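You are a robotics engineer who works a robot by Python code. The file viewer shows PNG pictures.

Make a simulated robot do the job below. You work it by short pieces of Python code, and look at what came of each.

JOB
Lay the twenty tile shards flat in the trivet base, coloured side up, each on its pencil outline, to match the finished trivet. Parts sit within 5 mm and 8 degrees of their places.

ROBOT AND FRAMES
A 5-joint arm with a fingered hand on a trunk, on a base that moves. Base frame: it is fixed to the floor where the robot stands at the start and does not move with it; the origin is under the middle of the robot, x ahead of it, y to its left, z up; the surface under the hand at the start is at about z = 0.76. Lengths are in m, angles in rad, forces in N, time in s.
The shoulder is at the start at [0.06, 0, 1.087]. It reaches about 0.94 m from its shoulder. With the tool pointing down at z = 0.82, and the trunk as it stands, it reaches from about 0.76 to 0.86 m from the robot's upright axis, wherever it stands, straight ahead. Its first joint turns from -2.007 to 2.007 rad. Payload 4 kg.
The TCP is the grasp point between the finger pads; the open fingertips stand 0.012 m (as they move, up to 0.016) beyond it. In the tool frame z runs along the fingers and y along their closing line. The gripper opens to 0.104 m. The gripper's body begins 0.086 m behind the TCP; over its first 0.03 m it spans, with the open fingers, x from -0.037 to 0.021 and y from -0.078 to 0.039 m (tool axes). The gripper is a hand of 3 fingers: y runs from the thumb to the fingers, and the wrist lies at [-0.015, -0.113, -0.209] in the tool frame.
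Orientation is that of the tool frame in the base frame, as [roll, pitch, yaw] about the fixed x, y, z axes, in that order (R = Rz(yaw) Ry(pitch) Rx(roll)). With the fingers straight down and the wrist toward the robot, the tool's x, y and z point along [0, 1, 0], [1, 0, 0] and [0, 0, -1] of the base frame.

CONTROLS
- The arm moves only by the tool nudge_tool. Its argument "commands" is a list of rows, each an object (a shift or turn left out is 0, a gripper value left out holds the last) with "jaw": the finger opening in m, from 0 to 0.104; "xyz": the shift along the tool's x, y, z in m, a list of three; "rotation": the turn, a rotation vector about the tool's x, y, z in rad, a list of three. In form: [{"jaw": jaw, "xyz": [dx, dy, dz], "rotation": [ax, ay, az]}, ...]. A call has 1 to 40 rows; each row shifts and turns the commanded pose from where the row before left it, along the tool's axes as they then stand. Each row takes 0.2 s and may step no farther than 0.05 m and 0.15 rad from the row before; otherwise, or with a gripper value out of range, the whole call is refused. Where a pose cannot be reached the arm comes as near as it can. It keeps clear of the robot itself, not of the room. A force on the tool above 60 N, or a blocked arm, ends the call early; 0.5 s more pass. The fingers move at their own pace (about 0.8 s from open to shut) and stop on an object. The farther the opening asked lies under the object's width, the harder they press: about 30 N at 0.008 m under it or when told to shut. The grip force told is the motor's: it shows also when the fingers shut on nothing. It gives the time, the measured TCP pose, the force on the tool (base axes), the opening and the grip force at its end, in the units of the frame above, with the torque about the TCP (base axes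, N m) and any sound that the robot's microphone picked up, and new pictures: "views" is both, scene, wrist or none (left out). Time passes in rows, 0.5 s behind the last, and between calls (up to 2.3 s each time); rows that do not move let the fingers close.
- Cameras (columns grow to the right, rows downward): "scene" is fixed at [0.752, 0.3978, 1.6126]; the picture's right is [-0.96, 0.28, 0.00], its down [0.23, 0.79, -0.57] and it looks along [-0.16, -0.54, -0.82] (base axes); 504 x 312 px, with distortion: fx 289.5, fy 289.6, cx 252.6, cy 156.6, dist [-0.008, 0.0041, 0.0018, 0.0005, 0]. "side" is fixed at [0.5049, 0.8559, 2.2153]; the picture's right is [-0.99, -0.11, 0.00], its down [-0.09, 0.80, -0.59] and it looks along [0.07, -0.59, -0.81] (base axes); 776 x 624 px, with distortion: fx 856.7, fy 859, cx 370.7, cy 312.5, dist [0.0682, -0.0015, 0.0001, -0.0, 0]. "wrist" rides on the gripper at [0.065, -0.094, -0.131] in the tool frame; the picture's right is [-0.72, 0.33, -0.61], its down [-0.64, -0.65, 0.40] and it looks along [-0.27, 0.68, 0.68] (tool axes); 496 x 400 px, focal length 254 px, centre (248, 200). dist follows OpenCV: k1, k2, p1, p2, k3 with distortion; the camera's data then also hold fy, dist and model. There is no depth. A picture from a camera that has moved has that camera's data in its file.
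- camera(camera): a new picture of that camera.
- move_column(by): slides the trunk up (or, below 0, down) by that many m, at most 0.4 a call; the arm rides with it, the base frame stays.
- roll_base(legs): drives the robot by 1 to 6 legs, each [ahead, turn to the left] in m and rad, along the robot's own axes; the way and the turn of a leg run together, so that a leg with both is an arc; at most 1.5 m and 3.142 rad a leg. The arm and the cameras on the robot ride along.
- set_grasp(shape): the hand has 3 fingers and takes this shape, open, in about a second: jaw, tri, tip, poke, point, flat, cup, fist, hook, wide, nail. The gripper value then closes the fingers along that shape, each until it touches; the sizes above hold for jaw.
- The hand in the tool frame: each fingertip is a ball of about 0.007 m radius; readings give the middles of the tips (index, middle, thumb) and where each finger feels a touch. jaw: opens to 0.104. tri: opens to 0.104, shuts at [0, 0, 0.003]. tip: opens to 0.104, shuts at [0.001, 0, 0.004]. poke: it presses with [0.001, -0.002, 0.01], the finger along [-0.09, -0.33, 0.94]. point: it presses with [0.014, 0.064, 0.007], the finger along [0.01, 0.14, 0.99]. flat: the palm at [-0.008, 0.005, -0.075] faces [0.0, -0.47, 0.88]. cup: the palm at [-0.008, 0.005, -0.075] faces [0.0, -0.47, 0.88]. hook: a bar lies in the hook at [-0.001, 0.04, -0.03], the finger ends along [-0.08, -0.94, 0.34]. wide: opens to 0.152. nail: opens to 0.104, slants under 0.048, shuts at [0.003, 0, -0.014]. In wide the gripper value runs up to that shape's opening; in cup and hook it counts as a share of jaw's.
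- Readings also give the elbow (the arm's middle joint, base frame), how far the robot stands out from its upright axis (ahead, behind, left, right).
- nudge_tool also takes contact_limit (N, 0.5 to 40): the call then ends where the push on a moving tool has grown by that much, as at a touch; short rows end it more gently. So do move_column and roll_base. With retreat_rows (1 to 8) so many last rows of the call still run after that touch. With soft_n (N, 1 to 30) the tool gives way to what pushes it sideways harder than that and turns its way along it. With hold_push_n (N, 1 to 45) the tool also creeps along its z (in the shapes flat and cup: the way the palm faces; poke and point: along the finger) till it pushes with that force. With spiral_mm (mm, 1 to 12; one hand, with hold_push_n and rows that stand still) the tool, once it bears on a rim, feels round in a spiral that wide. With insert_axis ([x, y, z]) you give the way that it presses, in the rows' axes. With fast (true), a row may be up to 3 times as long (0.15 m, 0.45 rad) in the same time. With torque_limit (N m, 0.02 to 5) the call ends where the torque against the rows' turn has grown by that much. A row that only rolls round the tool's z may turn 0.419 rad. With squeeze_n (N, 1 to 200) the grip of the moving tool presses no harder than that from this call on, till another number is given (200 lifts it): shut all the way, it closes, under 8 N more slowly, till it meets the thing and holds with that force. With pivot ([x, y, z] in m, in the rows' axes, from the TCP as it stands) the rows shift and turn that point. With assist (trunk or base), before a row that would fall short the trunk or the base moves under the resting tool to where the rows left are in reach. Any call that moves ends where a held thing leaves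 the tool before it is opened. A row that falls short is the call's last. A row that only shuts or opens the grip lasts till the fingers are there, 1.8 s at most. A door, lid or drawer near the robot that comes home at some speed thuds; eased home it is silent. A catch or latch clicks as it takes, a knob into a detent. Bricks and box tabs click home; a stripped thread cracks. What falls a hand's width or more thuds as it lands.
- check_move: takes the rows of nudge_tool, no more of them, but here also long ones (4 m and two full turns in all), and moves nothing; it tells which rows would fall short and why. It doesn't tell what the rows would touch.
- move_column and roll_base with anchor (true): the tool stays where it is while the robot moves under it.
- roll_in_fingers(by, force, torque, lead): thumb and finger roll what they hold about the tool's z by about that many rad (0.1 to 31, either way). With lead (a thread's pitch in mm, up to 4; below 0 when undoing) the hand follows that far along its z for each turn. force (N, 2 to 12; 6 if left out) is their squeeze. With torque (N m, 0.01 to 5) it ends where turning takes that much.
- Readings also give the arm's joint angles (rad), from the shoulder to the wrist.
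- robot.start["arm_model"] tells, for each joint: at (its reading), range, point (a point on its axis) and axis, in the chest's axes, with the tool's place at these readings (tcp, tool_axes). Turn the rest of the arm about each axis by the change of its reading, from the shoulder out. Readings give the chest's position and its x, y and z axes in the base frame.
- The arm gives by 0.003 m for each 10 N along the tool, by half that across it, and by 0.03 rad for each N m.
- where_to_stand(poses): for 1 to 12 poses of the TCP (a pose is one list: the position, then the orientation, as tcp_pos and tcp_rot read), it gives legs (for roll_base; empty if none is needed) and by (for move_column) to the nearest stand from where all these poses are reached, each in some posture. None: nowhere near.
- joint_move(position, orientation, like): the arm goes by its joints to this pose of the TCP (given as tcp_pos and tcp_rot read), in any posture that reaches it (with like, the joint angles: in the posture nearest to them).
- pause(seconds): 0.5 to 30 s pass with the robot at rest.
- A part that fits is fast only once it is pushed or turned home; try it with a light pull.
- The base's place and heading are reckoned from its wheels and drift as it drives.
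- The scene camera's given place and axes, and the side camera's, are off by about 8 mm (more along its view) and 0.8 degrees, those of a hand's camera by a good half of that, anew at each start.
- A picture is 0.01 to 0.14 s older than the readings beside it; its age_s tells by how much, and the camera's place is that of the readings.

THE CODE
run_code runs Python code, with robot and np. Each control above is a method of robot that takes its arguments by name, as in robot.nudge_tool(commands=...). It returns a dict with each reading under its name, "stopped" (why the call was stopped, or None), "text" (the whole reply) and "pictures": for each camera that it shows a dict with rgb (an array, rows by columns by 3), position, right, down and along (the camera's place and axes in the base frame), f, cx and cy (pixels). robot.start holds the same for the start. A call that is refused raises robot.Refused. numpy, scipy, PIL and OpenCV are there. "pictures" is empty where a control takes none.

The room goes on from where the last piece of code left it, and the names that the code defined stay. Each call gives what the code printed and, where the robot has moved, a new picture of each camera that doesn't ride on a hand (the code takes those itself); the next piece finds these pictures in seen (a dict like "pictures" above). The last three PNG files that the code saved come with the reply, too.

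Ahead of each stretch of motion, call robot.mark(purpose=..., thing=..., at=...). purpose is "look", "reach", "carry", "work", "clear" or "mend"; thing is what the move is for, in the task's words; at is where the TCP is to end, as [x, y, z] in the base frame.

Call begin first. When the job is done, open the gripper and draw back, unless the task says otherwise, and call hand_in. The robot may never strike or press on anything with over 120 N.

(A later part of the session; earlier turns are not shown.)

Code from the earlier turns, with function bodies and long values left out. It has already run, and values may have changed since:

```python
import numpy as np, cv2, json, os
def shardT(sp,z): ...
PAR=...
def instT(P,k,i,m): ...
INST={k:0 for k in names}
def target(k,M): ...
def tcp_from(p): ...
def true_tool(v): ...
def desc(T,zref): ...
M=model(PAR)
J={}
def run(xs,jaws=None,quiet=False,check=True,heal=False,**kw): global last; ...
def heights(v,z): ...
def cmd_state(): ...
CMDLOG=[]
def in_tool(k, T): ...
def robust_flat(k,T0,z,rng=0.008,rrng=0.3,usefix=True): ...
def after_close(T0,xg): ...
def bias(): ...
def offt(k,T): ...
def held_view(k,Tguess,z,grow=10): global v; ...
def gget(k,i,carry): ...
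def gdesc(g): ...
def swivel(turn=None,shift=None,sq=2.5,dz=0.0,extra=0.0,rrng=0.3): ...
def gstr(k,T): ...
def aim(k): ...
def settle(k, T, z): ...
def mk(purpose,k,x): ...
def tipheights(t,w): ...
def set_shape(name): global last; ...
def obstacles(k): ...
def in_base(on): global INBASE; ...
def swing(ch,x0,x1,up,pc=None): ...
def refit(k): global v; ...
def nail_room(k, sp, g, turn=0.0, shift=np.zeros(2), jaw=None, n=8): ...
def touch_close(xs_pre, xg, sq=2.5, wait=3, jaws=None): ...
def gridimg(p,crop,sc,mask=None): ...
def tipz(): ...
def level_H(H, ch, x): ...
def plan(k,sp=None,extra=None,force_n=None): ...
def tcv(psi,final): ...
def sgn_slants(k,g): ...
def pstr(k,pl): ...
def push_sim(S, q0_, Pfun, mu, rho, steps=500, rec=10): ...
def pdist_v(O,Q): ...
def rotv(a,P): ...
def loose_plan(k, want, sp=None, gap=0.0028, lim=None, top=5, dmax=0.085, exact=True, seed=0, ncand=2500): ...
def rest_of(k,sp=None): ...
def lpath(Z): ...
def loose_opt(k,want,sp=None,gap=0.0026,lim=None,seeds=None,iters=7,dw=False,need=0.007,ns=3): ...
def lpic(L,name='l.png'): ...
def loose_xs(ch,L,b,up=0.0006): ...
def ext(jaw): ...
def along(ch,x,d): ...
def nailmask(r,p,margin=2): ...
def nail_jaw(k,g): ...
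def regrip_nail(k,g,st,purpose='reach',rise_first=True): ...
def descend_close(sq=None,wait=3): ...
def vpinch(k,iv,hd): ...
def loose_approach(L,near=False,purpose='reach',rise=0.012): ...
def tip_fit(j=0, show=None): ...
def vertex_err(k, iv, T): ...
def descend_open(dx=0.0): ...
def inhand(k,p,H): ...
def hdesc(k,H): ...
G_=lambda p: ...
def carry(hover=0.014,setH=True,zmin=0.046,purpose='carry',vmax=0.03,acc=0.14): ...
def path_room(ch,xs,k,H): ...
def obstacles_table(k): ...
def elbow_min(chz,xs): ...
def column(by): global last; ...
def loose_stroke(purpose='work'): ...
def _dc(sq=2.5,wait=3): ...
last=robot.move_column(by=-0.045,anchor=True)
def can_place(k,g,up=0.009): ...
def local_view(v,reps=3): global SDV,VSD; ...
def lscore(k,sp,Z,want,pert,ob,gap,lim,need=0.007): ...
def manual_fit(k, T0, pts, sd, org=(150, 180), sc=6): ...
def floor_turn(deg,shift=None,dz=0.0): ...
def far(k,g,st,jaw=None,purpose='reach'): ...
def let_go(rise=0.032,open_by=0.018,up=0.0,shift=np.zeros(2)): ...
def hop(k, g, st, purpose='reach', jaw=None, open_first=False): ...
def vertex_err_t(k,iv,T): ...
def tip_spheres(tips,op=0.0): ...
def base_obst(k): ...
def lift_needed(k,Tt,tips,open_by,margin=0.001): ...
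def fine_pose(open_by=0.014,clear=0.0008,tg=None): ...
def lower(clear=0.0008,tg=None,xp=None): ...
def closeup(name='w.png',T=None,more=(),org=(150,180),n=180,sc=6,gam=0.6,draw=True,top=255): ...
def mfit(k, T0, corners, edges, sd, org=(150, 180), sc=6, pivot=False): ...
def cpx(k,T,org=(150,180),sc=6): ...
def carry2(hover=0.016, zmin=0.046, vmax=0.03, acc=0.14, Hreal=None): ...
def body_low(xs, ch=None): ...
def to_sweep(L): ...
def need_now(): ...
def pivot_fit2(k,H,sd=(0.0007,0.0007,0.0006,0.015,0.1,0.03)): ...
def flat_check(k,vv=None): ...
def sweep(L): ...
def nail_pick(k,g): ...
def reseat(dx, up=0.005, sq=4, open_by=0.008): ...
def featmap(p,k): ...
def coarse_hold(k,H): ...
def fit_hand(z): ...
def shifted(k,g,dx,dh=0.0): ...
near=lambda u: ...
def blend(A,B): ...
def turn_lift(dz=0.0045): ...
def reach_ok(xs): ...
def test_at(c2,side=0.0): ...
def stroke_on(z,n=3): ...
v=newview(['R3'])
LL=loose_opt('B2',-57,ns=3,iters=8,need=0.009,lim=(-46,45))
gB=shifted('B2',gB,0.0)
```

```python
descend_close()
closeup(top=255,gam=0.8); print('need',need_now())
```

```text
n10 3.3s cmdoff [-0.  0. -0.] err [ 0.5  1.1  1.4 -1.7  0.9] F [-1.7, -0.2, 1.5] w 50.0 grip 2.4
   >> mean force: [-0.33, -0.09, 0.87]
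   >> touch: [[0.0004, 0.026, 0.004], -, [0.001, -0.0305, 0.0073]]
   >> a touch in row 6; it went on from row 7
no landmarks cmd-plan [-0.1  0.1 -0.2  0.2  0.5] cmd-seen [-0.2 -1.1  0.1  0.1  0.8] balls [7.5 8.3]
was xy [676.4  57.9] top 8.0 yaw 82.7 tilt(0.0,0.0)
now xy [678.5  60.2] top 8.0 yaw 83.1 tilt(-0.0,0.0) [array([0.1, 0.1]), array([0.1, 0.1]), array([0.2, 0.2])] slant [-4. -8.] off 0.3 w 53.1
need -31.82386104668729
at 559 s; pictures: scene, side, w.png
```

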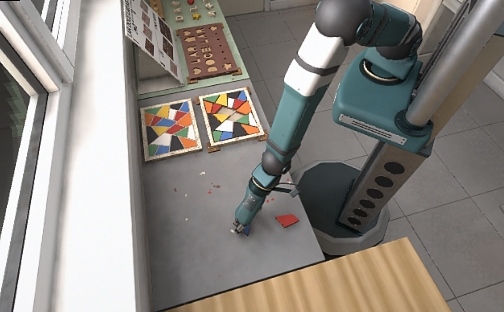

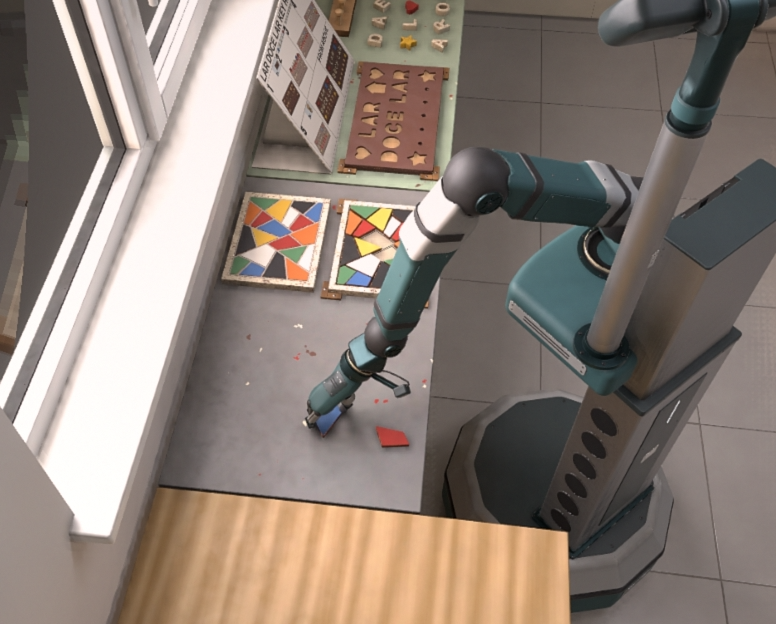

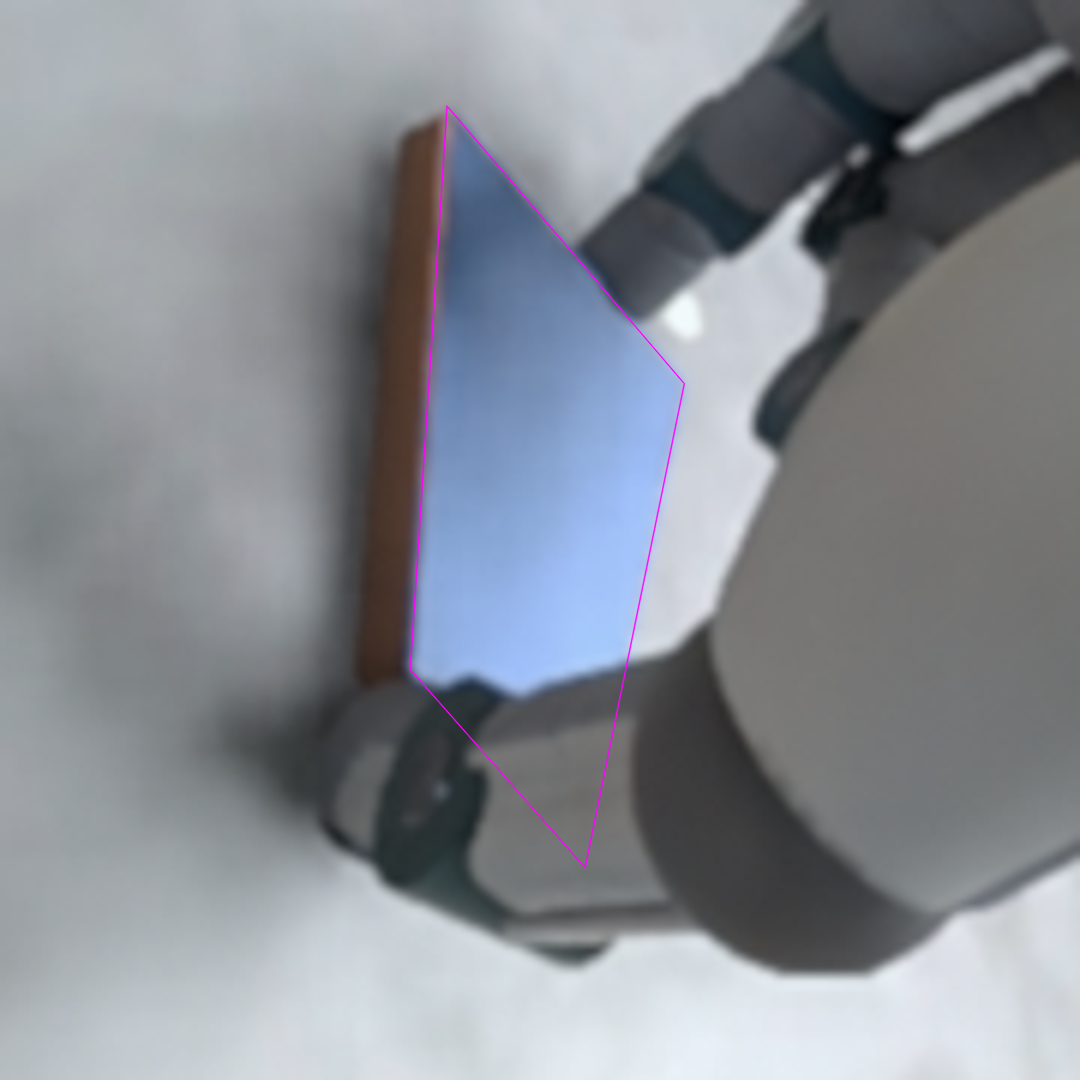

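```python
CMDLOG.pop()
def touch_fix(k,hs):
    # no landmarks in view: take the hand's height from the fingertips standing on the table
    dz=(np.mean(hs)-np.mean(heights(v,M['zt'])))*1e-3; key='v:%d'%v['id']; T0=true_tool(v); p0=PAR.get(key,np.zeros(6)).copy(); Jc=[]
    for i in range(3):
        p=p0.copy(); p[i]+=1e-3; PAR[key]=p; Jc.append((true_tool(v)[:3,3]-T0[:3,3])/1e-3)
    p=p0.copy(); p[:3]+=np.linalg.solve(np.array(Jc).T,[0,0,dz]); PAR[key]=p
    T,sd,ms,fv=robust_flat(k,J['T'],M['zt'],0.004,0.06); print('balls',heights(v,M['zt']),desc(T,M['zt']),[e['res'].round(1) for e in ms],in_tool(k,T)); J['T']=T; J['ms']=ms
touch_fix('B2',[6.0,6.8])
J['st']=dict(a=0,b=need_now(),final=True); swivel(sq=2.5,shift=np.zeros(2),dz=0.0005)
closeup(top=255,gam=0.8)
```

```text
balls [6.  6.8] xy [677.1  60.5] top 8.0 yaw 83.3 tilt(0.0,-0.0) [array([-0.1, -0.1]), array([-0.1, -0. ]), array([-0.2, -0.2])] slant [-4. -8.] off -0.8 w 53.1
turn -31.8 shift [0. 0.] psi end -21
  n7 1.9s cmdoff [-0.  0. -0.] err [-0.1 -0.5 -0.6  1.4  1.3] F [-0.5, 0.1, -1.6] w 50.0 grip 2.7
   >> touch: [[0.0001, 0.027, 0.0045], -, [-0.001, -0.0276, 0.0045]]
no landmarks balls [8.8 9.7] cmd-seen [ 1.1  0.  -0.6 -1.  -0.5]
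expect xy [677.9  59.4] top 8.0 yaw 51.5 tilt(0.0,-0.0)
free   xy [677.5  57.4] top 10.1 yaw 51.8 tilt(1.3,-1.6) [array([-0.,  0.]), array([ 0.1, -0.1]), array([-0.,  0.])]
flat   xy [678.8  57.2] top 8.0 yaw 51.7 tilt(0.0,-0.0) [array([ 0.1, -0. ]), array([ 0.2, -0.1]), array([-0.3,  0.3])] slant [-3. -8.] off 0.3 w 53.0
still needs -0.5
at 561 s; pictures: scene, side, w.png
```

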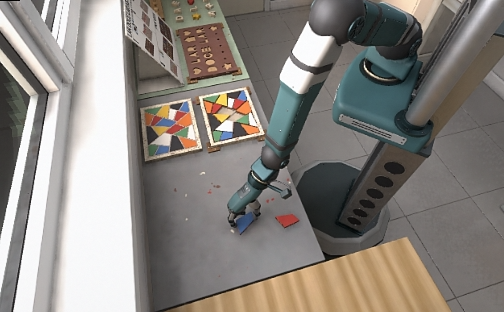

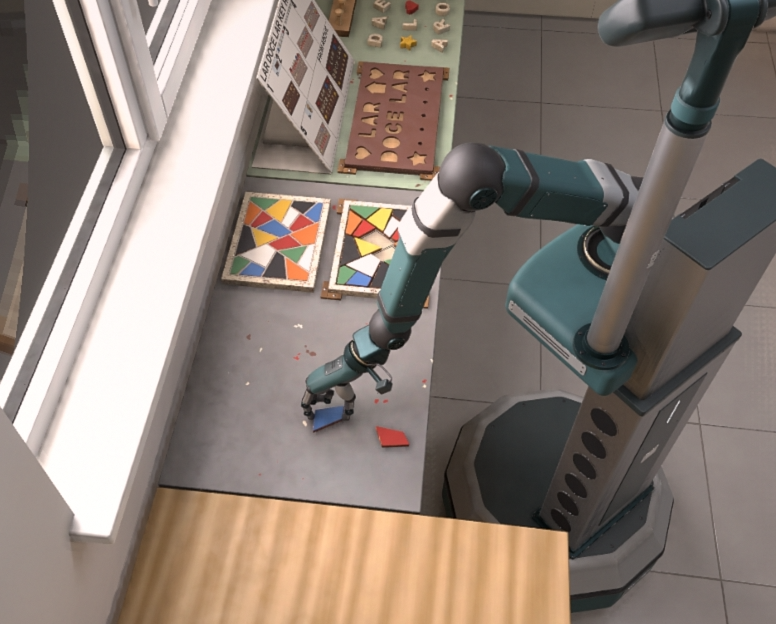

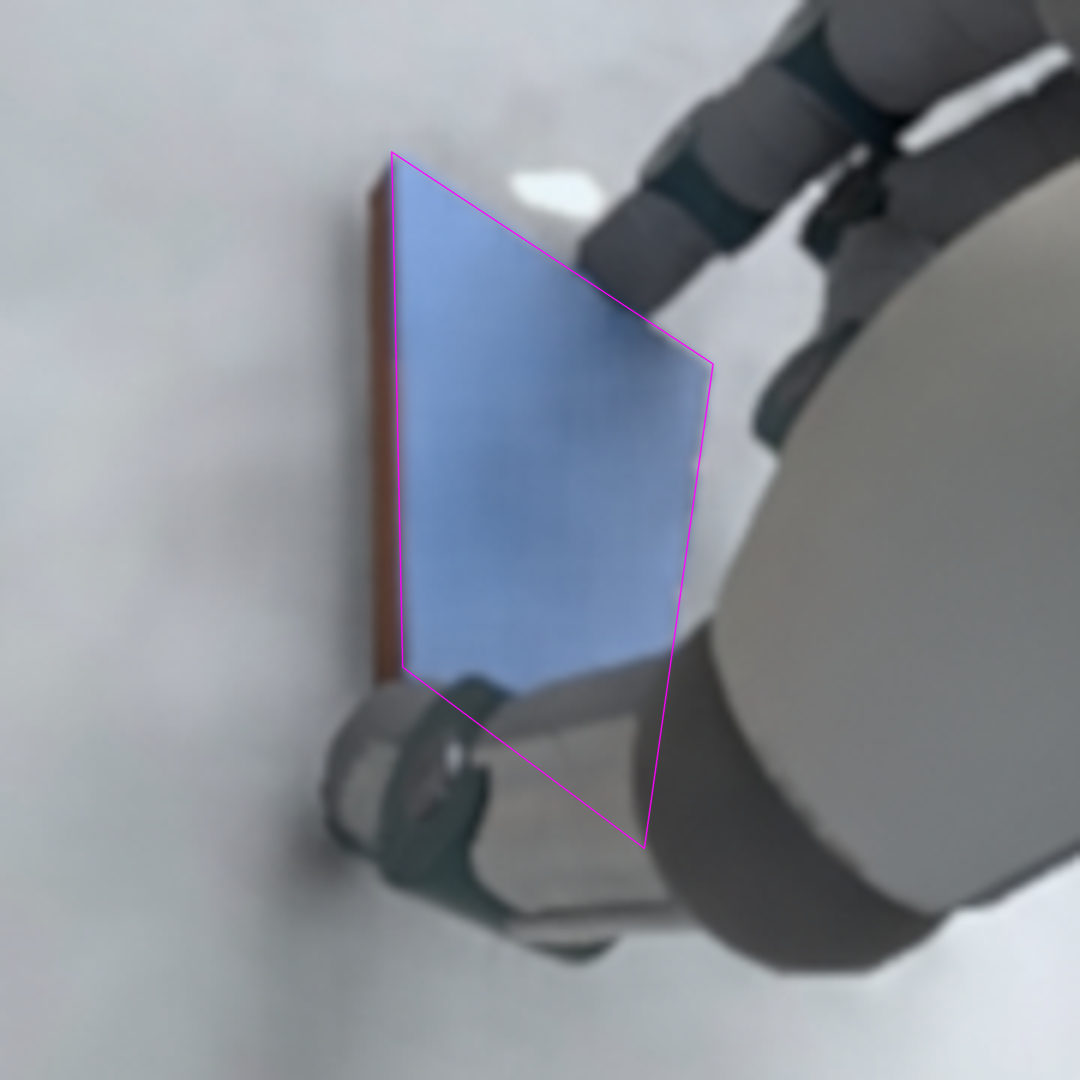

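```python
CMDLOG.pop()
touch_fix('B2',[7.0,7.9])
k_='B2'; J['H']=np.linalg.inv(true_tool(v))@J['T']; HB2=J['H'].copy(); ch,x0=cmd_state(); xs=np.array([x0,x0+[0,0,0.002,0,0],x0+[0,0,0.008,0,0]]); mk('carry',k_,xs[-1]); run(xs)
held_view(k_,tcp_from(robot.camera(camera='wrist')['pictures']['wrist'])@J['H'],M['zt']); print(v['q']); fit_hand(M['zt']); print(in_tool(k_,J['T']))
closeup(top=255,gam=0.8)
```

```text
balls [7.  7.9] xy [677.6  57.3] top 8.0 yaw 51.8 tilt(0.0,-0.0) [array([-0.1, -0.2]), array([-0.2, -0.5]), array([-0.5,  0.1])] slant [-3. -8.] off 0.0 w 53.1
  n2 0.9s cmdoff [ 0.  0. -0.] err [ 0.6  0.9 -0.3  1.3  1.6] F [0.7, -0.3, 0.2] w 50.0 grip 2.0
   >> touch: [[0.0, 0.0263, 0.0041], -, [-0.0011, -0.0273, 0.0042]]
no landmarks
coarse swing 12 twist 1.5
rigid xy [678.5  58.8] top 15.7 yaw 51.9 tilt(0.1,0.1)
fit   xy [677.4  58.4] top 16.3 yaw 52.6 tilt(1.3,-12.0) [(0, [-0.0, 0.1]), (0, [-0.2, -0.0]), (0, [0.1, -0.2]), (1, [-0.2, -0.2]), (1, [0.3, 0.4]), (1, [-0.3, -0.0]), (2, [-0.4, -0.3]), (2, [0.2, 0.2])] low 3.1
off target [ 46.7 452.2  52.5]
slant [-3. -7.] off 0.3 w 53.0
at 562 s; pictures: scene, side, w.png
```

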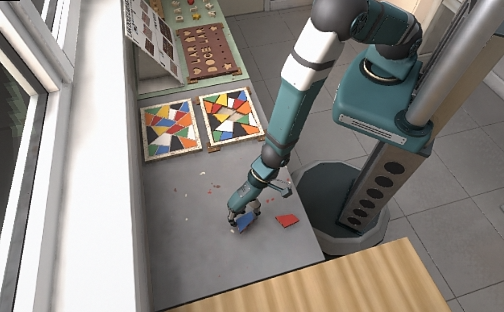

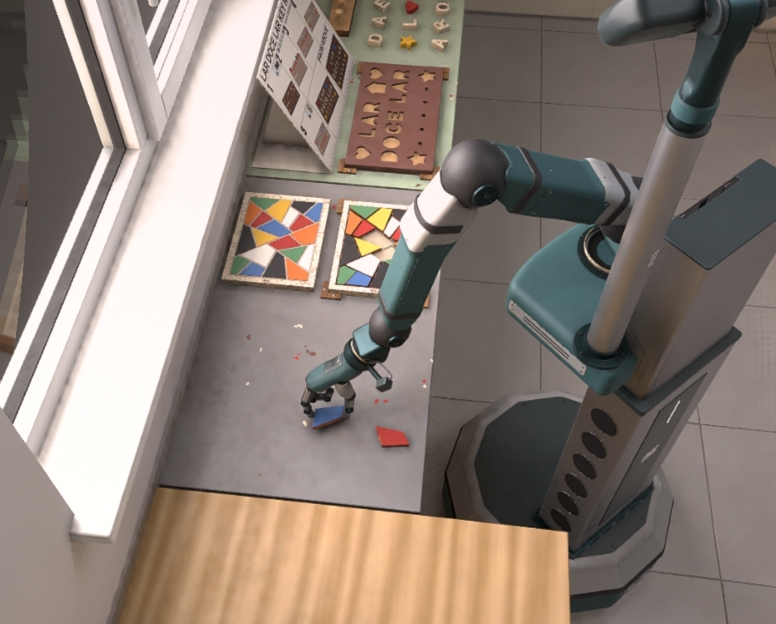

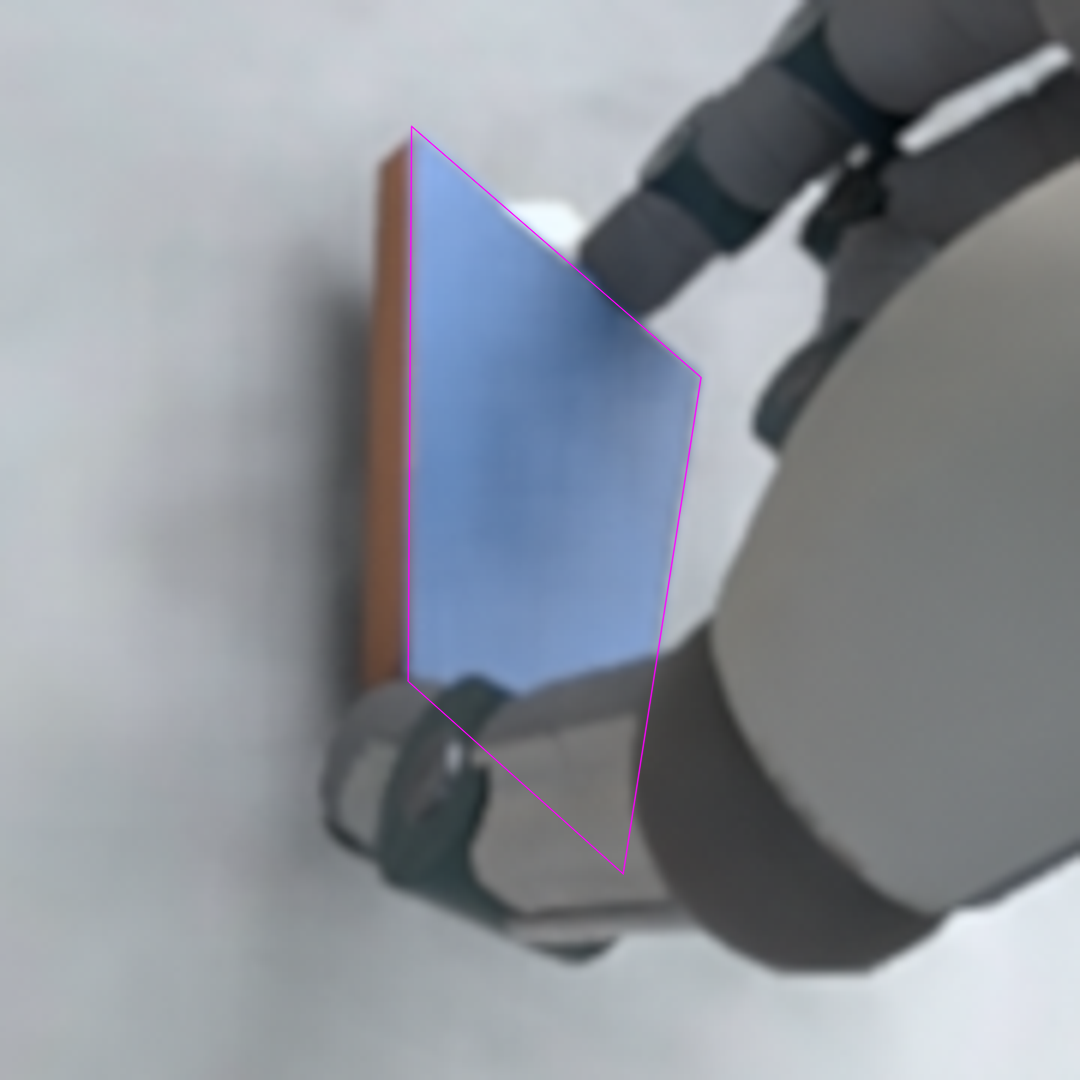

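```python
k_='B2'; ch,xc=cmd_state(); x0=xc-[0,0,0.0086,0,0]; T0=settle(k_,J['T'],M['zt']); w0=last['gripper_width']; mk('mend',k_,x0)
run(np.array([xc,(xc+x0)/2-[0,0,0.001,0,0],x0,x0,x0,x0,x0]),[None,None,None,w0+0.0075,0.0,None,None],squeeze_n=2.5)
after_close(T0,x0); CMDLOG.pop(); print('need',need_now())
closeup(top=255,gam=0.8)
```

```text
n6 1.8s cmdoff [ 0.  0. -0.] err [-0.4  0.4  0.   3.4  1.3] F [0.5, 0.4, 0.4] w 50.6 grip 2.4
   >> mean force: [-0.2, -0.15, 0.51]
   >> touch: [[0.0, 0.0252, 0.0034], -, [-0.0022, -0.0295, 0.0046]]
no landmarks cmd-plan [ 0.  -0.1  0.1  0.4 -0.2] cmd-seen [-0.5 -0.5  0.4 -2.3  3. ] balls [7.3 8.2]
was xy [677.2  60.6] top 8.0 yaw 52.6 tilt(0.0,0.0)
now xy [678.6  58.1] top 8.0 yaw 52.2 tilt(-0.0,0.0) [array([0.1, 0.1]), array([0.3, 0.1]), array([0. , 0.1])] slant [-3. -8.] off -0.2 w 53.1
need -0.7891671297349431
at 564 s; pictures: scene, side, w.png
```

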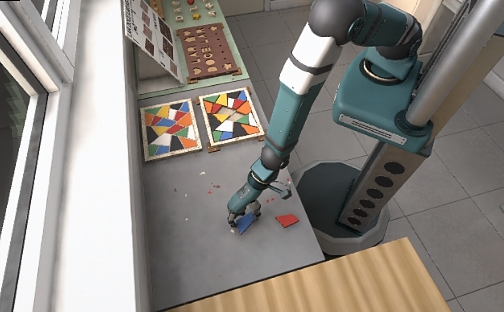

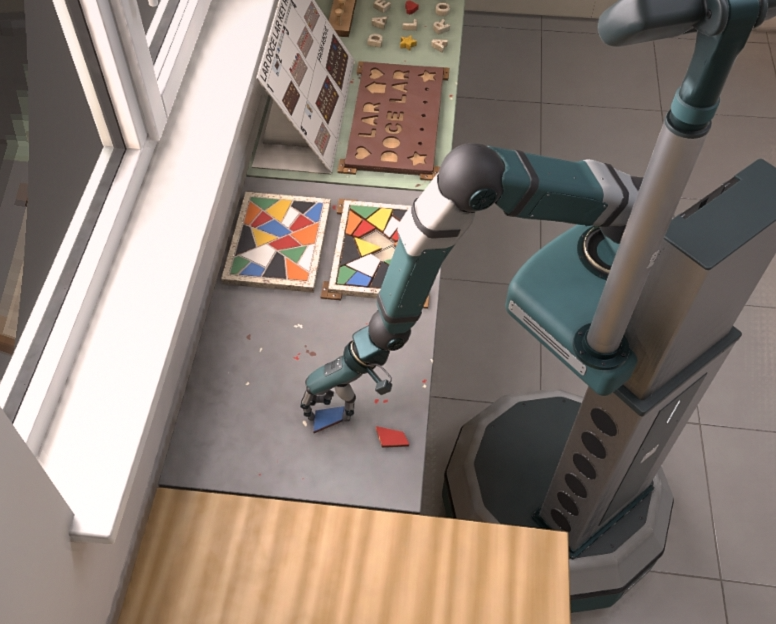

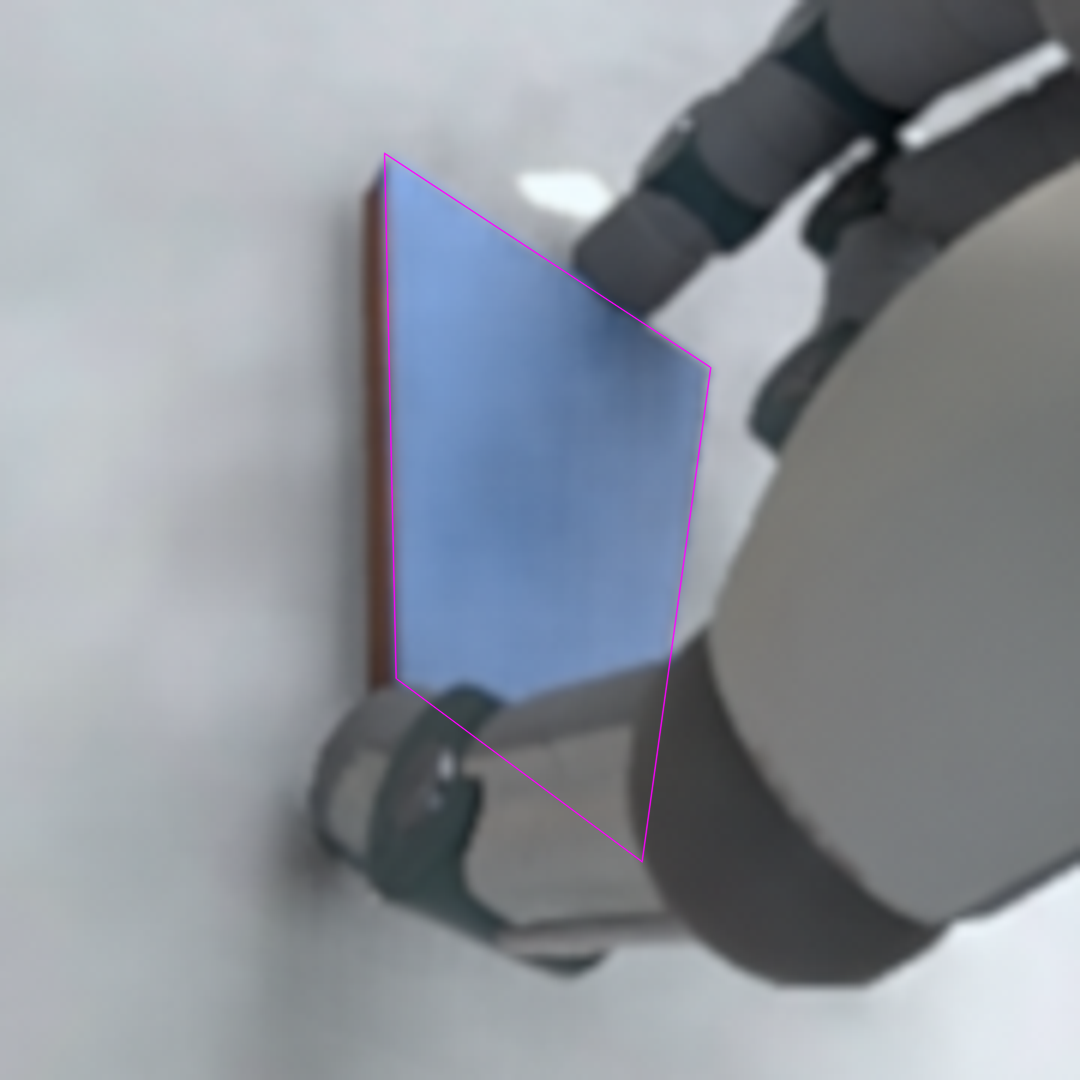

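```python
touch_fix('B2',[6.7,7.6])
k_='B2'; J['H']=np.linalg.inv(true_tool(v))@J['T']; HB2=J['H'].copy(); ch,x0=cmd_state(); xs=np.array([x0,x0+[0,0,0.002,0,0],x0+[0,0,0.009,0,0]]); mk('carry',k_,xs[-1]); run(xs)
held_view(k_,tcp_from(robot.camera(camera='wrist')['pictures']['wrist'])@J['H'],M['zt']); print(v['q']); fit_hand(M['zt']); print(in_tool(k_,J['T']))
closeup(top=255,gam=0.8)
```

```text
balls [6.7 7.6] xy [678.1  58.1] top 8.0 yaw 52.2 tilt(-0.0,0.0) [array([0., 0.]), array([ 0.2, -0.1]), array([-0. ,  0.1])] slant [-3. -8.] off -0.3 w 53.1
  n2 0.9s cmdoff [ 0.  0. -0.] err [0.2 0.4 0.3 1.  1.1] F [0.8, 0.4, -0.1] w 49.9 grip 1.8
   >> touch: [[0.0002, 0.0257, 0.0043], -, [-0.0011, -0.0275, 0.0033]]
no landmarks
coarse swing 2 twist 1.5
rigid xy [677.1  58.3] top 17.2 yaw 52.2 tilt(-0.2,0.1)
fit   xy [676.8  58. ] top 17.4 yaw 52.6 tilt(0.2,-1.4) [(0, [0.0, 0.1]), (0, [0.0, -0.1]), (0, [0.1, -0.1]), (1, [-0.2, -0.2]), (1, [-0.0, 0.1]), (1, [0.0, -0.0]), (2, [-0.2, -0.2])] low 8.8
off target [ 46.1 451.8  52.5]
slant [-3. -7.] off 0.0 w 53.0
at 564 s; pictures: scene, side, w.png
```

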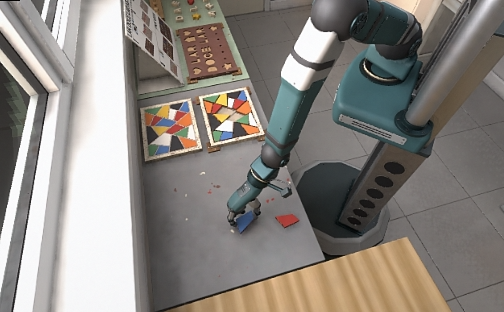

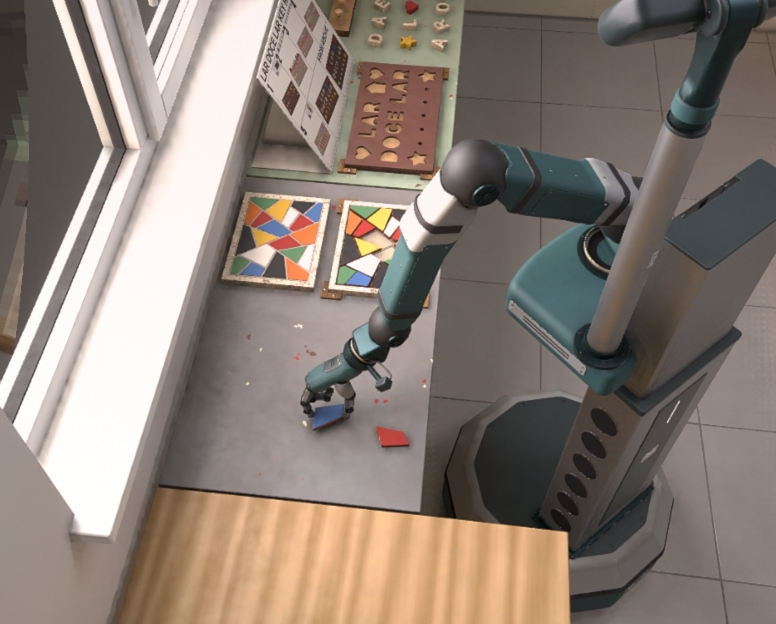

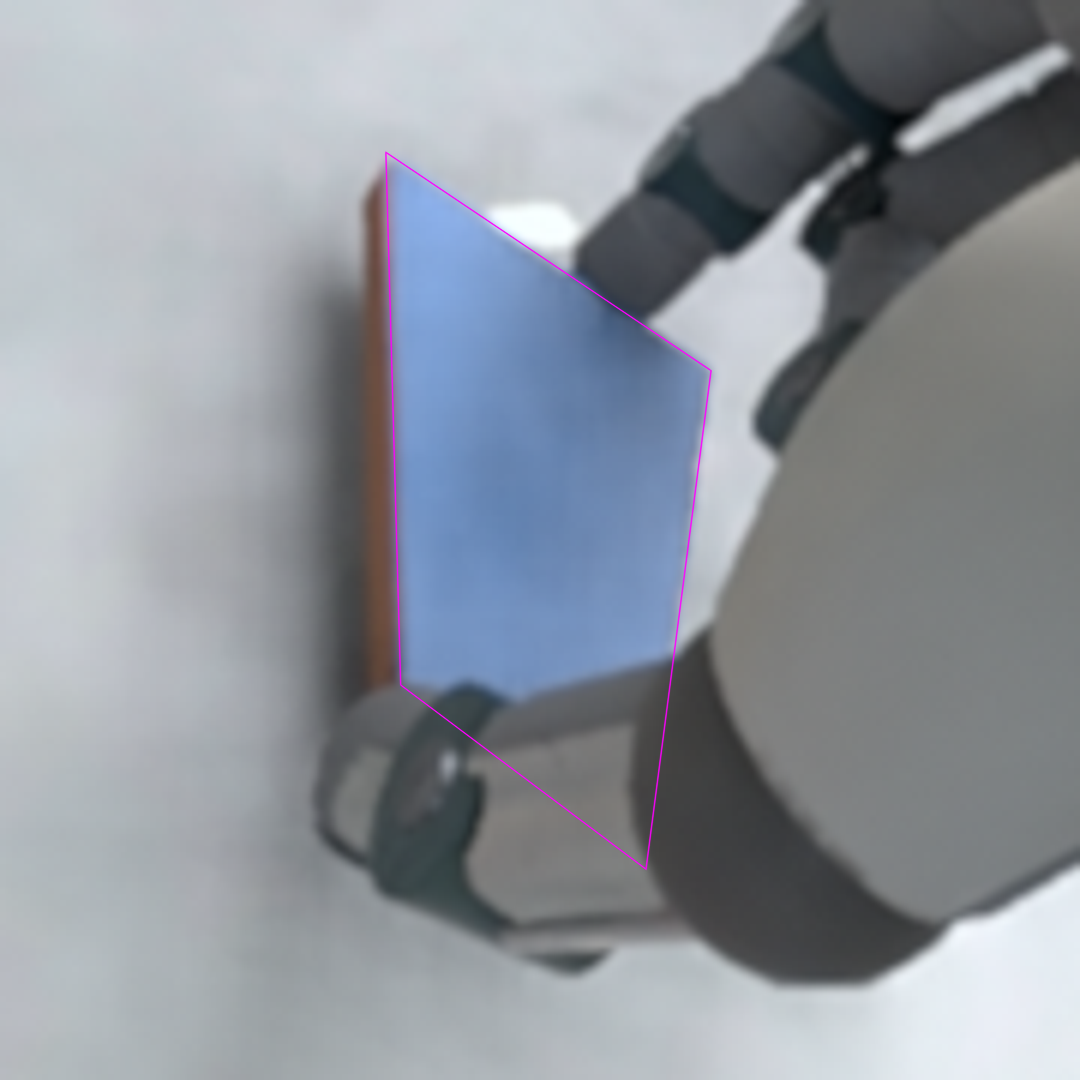

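```python
HB2b=J['H'].copy()
carry(hover=0.016,setH=False,vmax=0.03)
tgB=aim('B2'); print(((tgB-target('B2',M))*[1e3,1e3,57.3]).round(2), gstr('B2',shardT(tgB,M['zf']+M['th'])))
closeup(top=255,gam=0.8,more=[(n_,instT(PAR,n_,INST[n_],M)) for n_ in ('Y1','R1','W2','Y2')])
```

```text
plan xy [ 631.3 -392.9] top 24.0 yaw -0.3 tilt(-2.0,-1.9)
least room under the shard on the way 9.2
  n20 4.3s cmdoff [ 0.  0. -0.] err [-1.1  0.8  0.5  0.8 -2.8] F [0.2, -0.3, 0.1] w 49.6 grip 2.9
   >> touch: [[0.0002, 0.0256, 0.0037], -, [-0.0015, -0.0278, 0.0033]]
n70 mad 0.26 corr [ 0.6  2.  -0.3 -0.  -1.6 -0.9] sd 0.10 cmd-seen [ 0.1 -0.9  1.  -1.3  5.4]
coarse swing -2 twist 0.0
rigid xy [ 630.8 -391.4] top 24.2 yaw 0.2 tilt(-1.9,-1.9)
fit   xy [ 631.1 -391.2] top 24.6 yaw 0.3 tilt(-1.4,-1.6) [(0, [-0.0, 0.0]), (0, [-0.0, -0.1]), (0, [0.1, -0.1]), (1, [-0.2, -0.2]), (1, [0.1, 0.0]), (1, [0.0, 0.1]), (2, [0.2, 0.3]), (2, [0.3, 0.1])] low 15.7
off target [0.3 2.6 0.2]
gaps {'R2': np.float64(5.5), 'Y2': np.float64(5.8), 'W2': np.float64(2.7), 'Y1': np.float64(1.3), 'R1': np.float64(3.8), 'O2': np.float64(1.8)}
[ 0.58  0.97 -0.37] {'R2': np.float64(4.6), 'Y2': np.float64(4.4), 'W2': np.float64(1.6), 'Y1': np.float64(2.8), 'R1': np.float64(2.5), 'O2': np.float64(3.1)}
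at 569 s; pictures: scene, side, w.png
```

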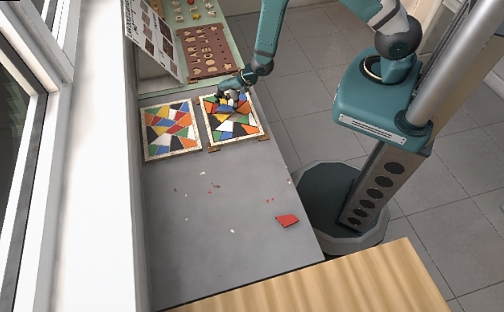

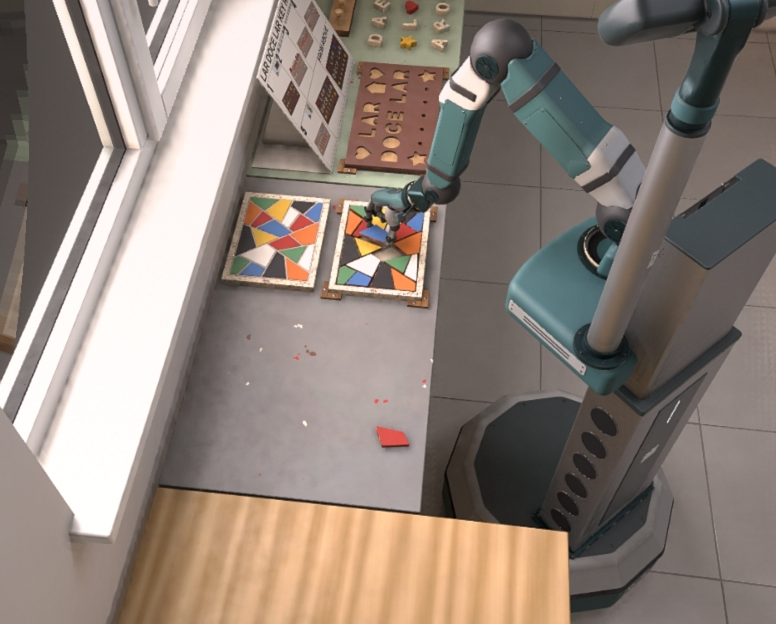

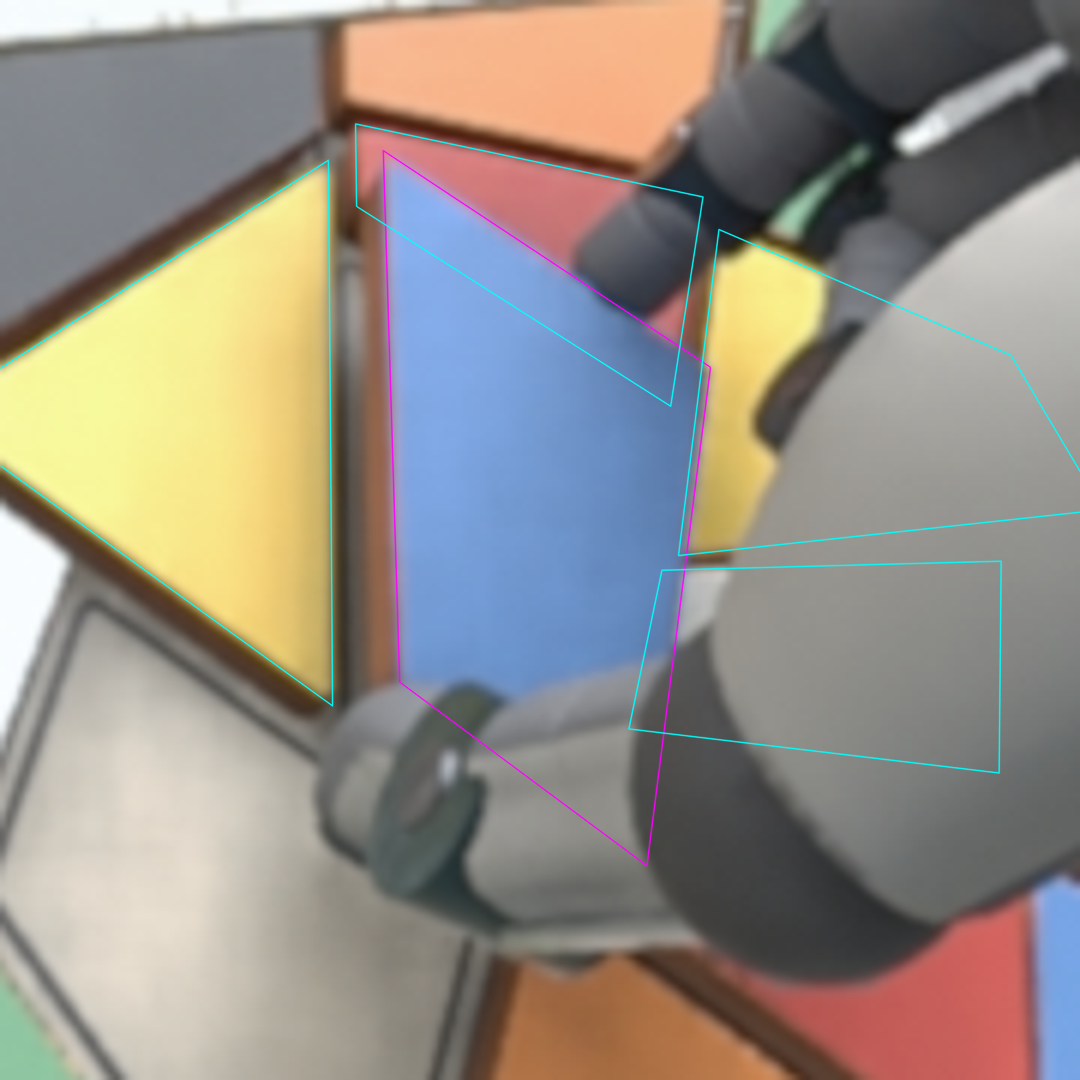

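```python
lower(clear=0.0011,tg=tgB+[0,0.0005,0])
Tq=true_tool(v)@HB2b; print('from lift-off',desc(Tq,M['zf']),offt('B2',Tq),gstr('B2',Tq))
closeup(top=255,gam=0.8,more=[(n_,instT(PAR,n_,INST[n_],M)) for n_ in ('Y1','R1','W2','Y2')])
```

```text
aim [ 0.6  1.5 -0.4] plan xy [ 631.3 -392.4] top 17.8 yaw -0.3 tilt(-0.3,-0.3) under tips [['R1'], []] tip lows [9.1 8.8]
move [ 0.2 -0.8 -6.7 -5.8  8.7]
  n2 0.7s cmdoff [ 0.  0. -0.] err [ 0.   0.2  0.  -0.5 -0.6] F [0.1, -0.2, -1.1] w 49.6 grip 2.9
   >> touch: [[0.0004, 0.0263, 0.0038], -, [-0.0011, -0.0282, 0.0033]]
n70 mad 0.30 corr [ 0.5  0.1 -1.4  0.8 -3.6 -0.9] sd 0.09 cmd-seen [ 0.2 -1.1  1.1 -0.5  2.4]
coarse swing -4 twist 0.0
rigid xy [ 631.2 -391.9] top 17.7 yaw -0.3 tilt(-2.0,-1.8)
fit   xy [ 631.6 -392.6] top 16.6 yaw -0.7 tilt(-0.7,0.3) [(0, [0.1, -0.1]), (0, [-0.1, 0.3]), (0, [-0.1, 0.2]), (1, [0.4, 0.5]), (1, [0.2, -0.0]), (1, [0.2, 0.1]), (2, [0.2, 0.3]), (2, [0.1, 0.1])] low 8.1
off target [ 0.9  1.3 -0.8]
tip lows [9.  8.7] gaps {'R2': np.float64(5.3), 'Y2': np.float64(4.6), 'W2': np.float64(2.2), 'Y1': np.float64(2.3), 'R1': np.float64(2.3), 'O2': np.float64(2.8)}
from lift-off xy [ 631.  -392.1] top 17.3 yaw -0.4 tilt(-2.5,-2.1) [ 0.3  1.8 -0.5] {'R2': np.float64(5.1), 'Y2': np.float64(4.8), 'W2': np.float64(2.1), 'Y1': np.float64(2.2), 'R1': np.float64(3.3), 'O2': np.float64(2.2)}
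at 570 s; pictures: scene, side, w.png
```

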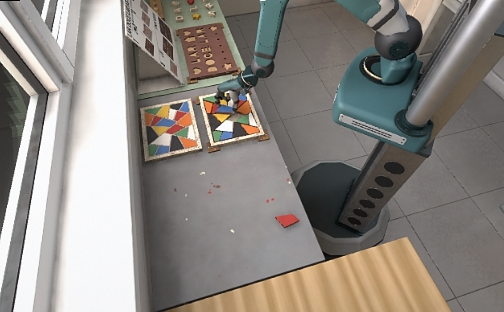

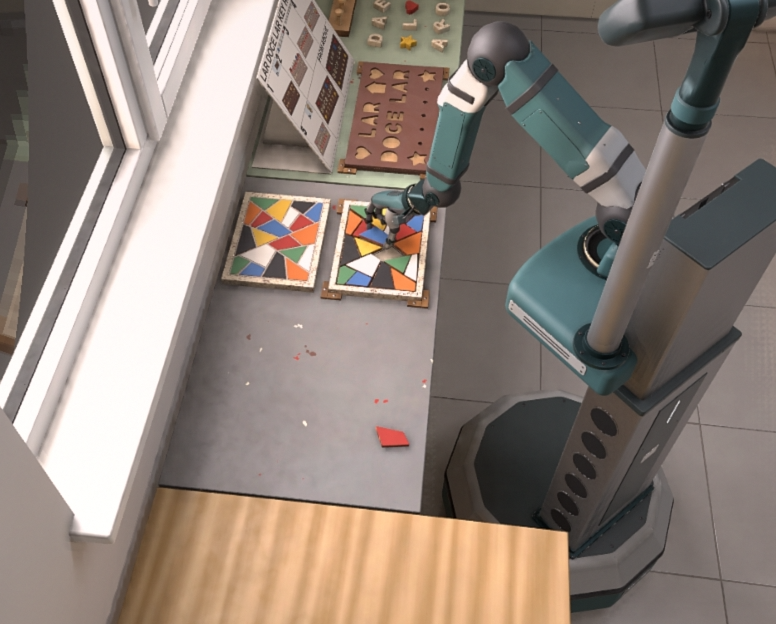

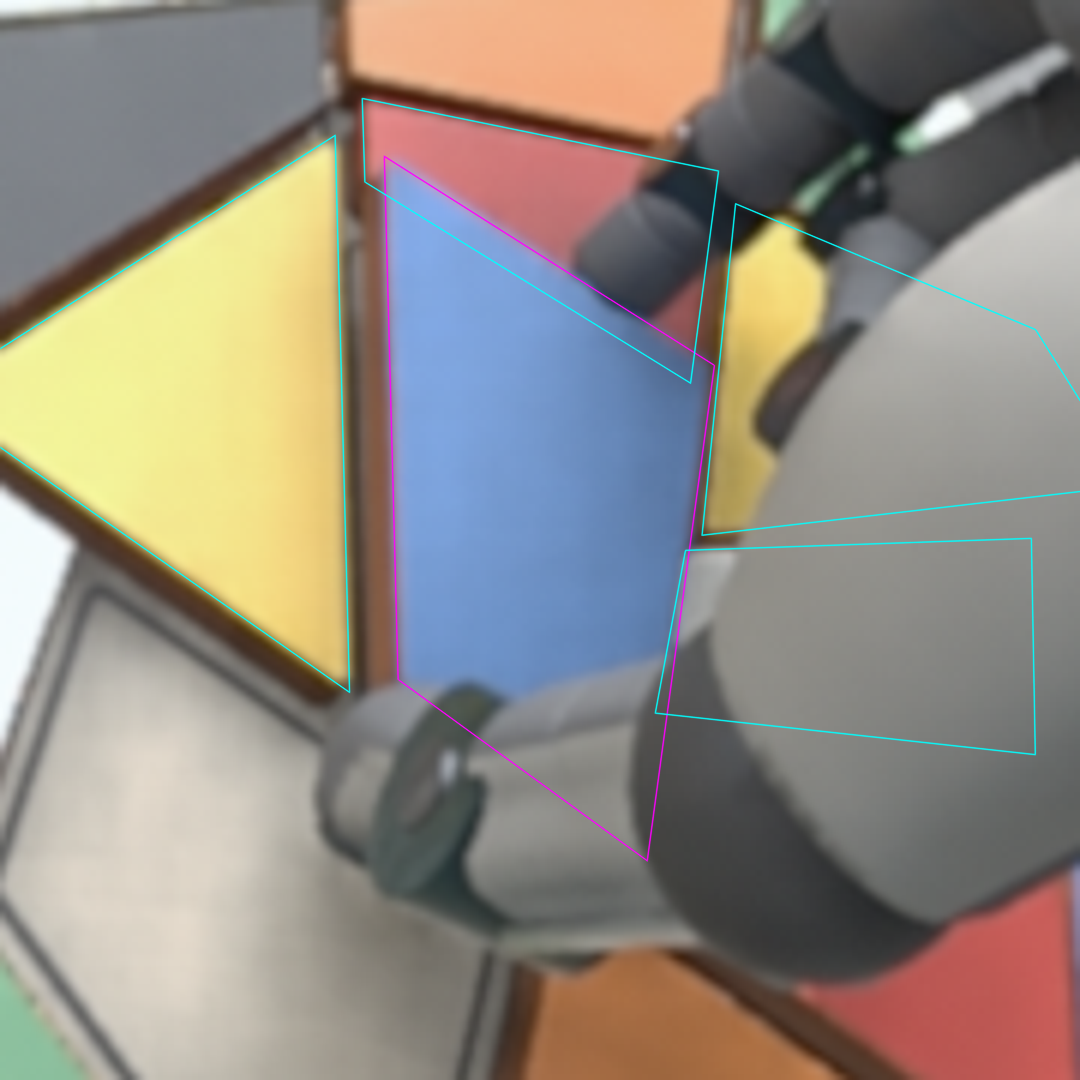

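```python
let_go(rise=0.036,open_by=0.016,up=0.0)
closeup(top=255,gam=0.8)
flat_check('B2')
```

```text
n6 2.2s cmdoff [ 0.  0. -0.] err [-0.5  0.3 -1.2 -0.7 -0.9] F [0.0, 0.2, 0.1] w 67.0 grip 0.1
n75 mad 0.28 corr [-0.4  0.7  0.6  1.4 -5.   0.1] sd 0.12
PLACED B2 off [ 0.9  1.4 -0.2] [array([0.1, 0.1]), array([0.2, 0.2]), array([0.1, 0. ])]
gaps {'R2': np.float64(5.1), 'Y2': np.float64(5.0), 'W2': np.float64(2.1), 'Y1': np.float64(2.4), 'R1': np.float64(2.6), 'O2': np.float64(3.0)}
B2 xy [ 632.2 -391. ] top 13.9 yaw -2.6 tilt(7.9,-5.3) sd [0.4 0.2 0.5 0.6 1.5 0.5] 8
at 572 s; pictures: scene, side, p.png, w.png
```

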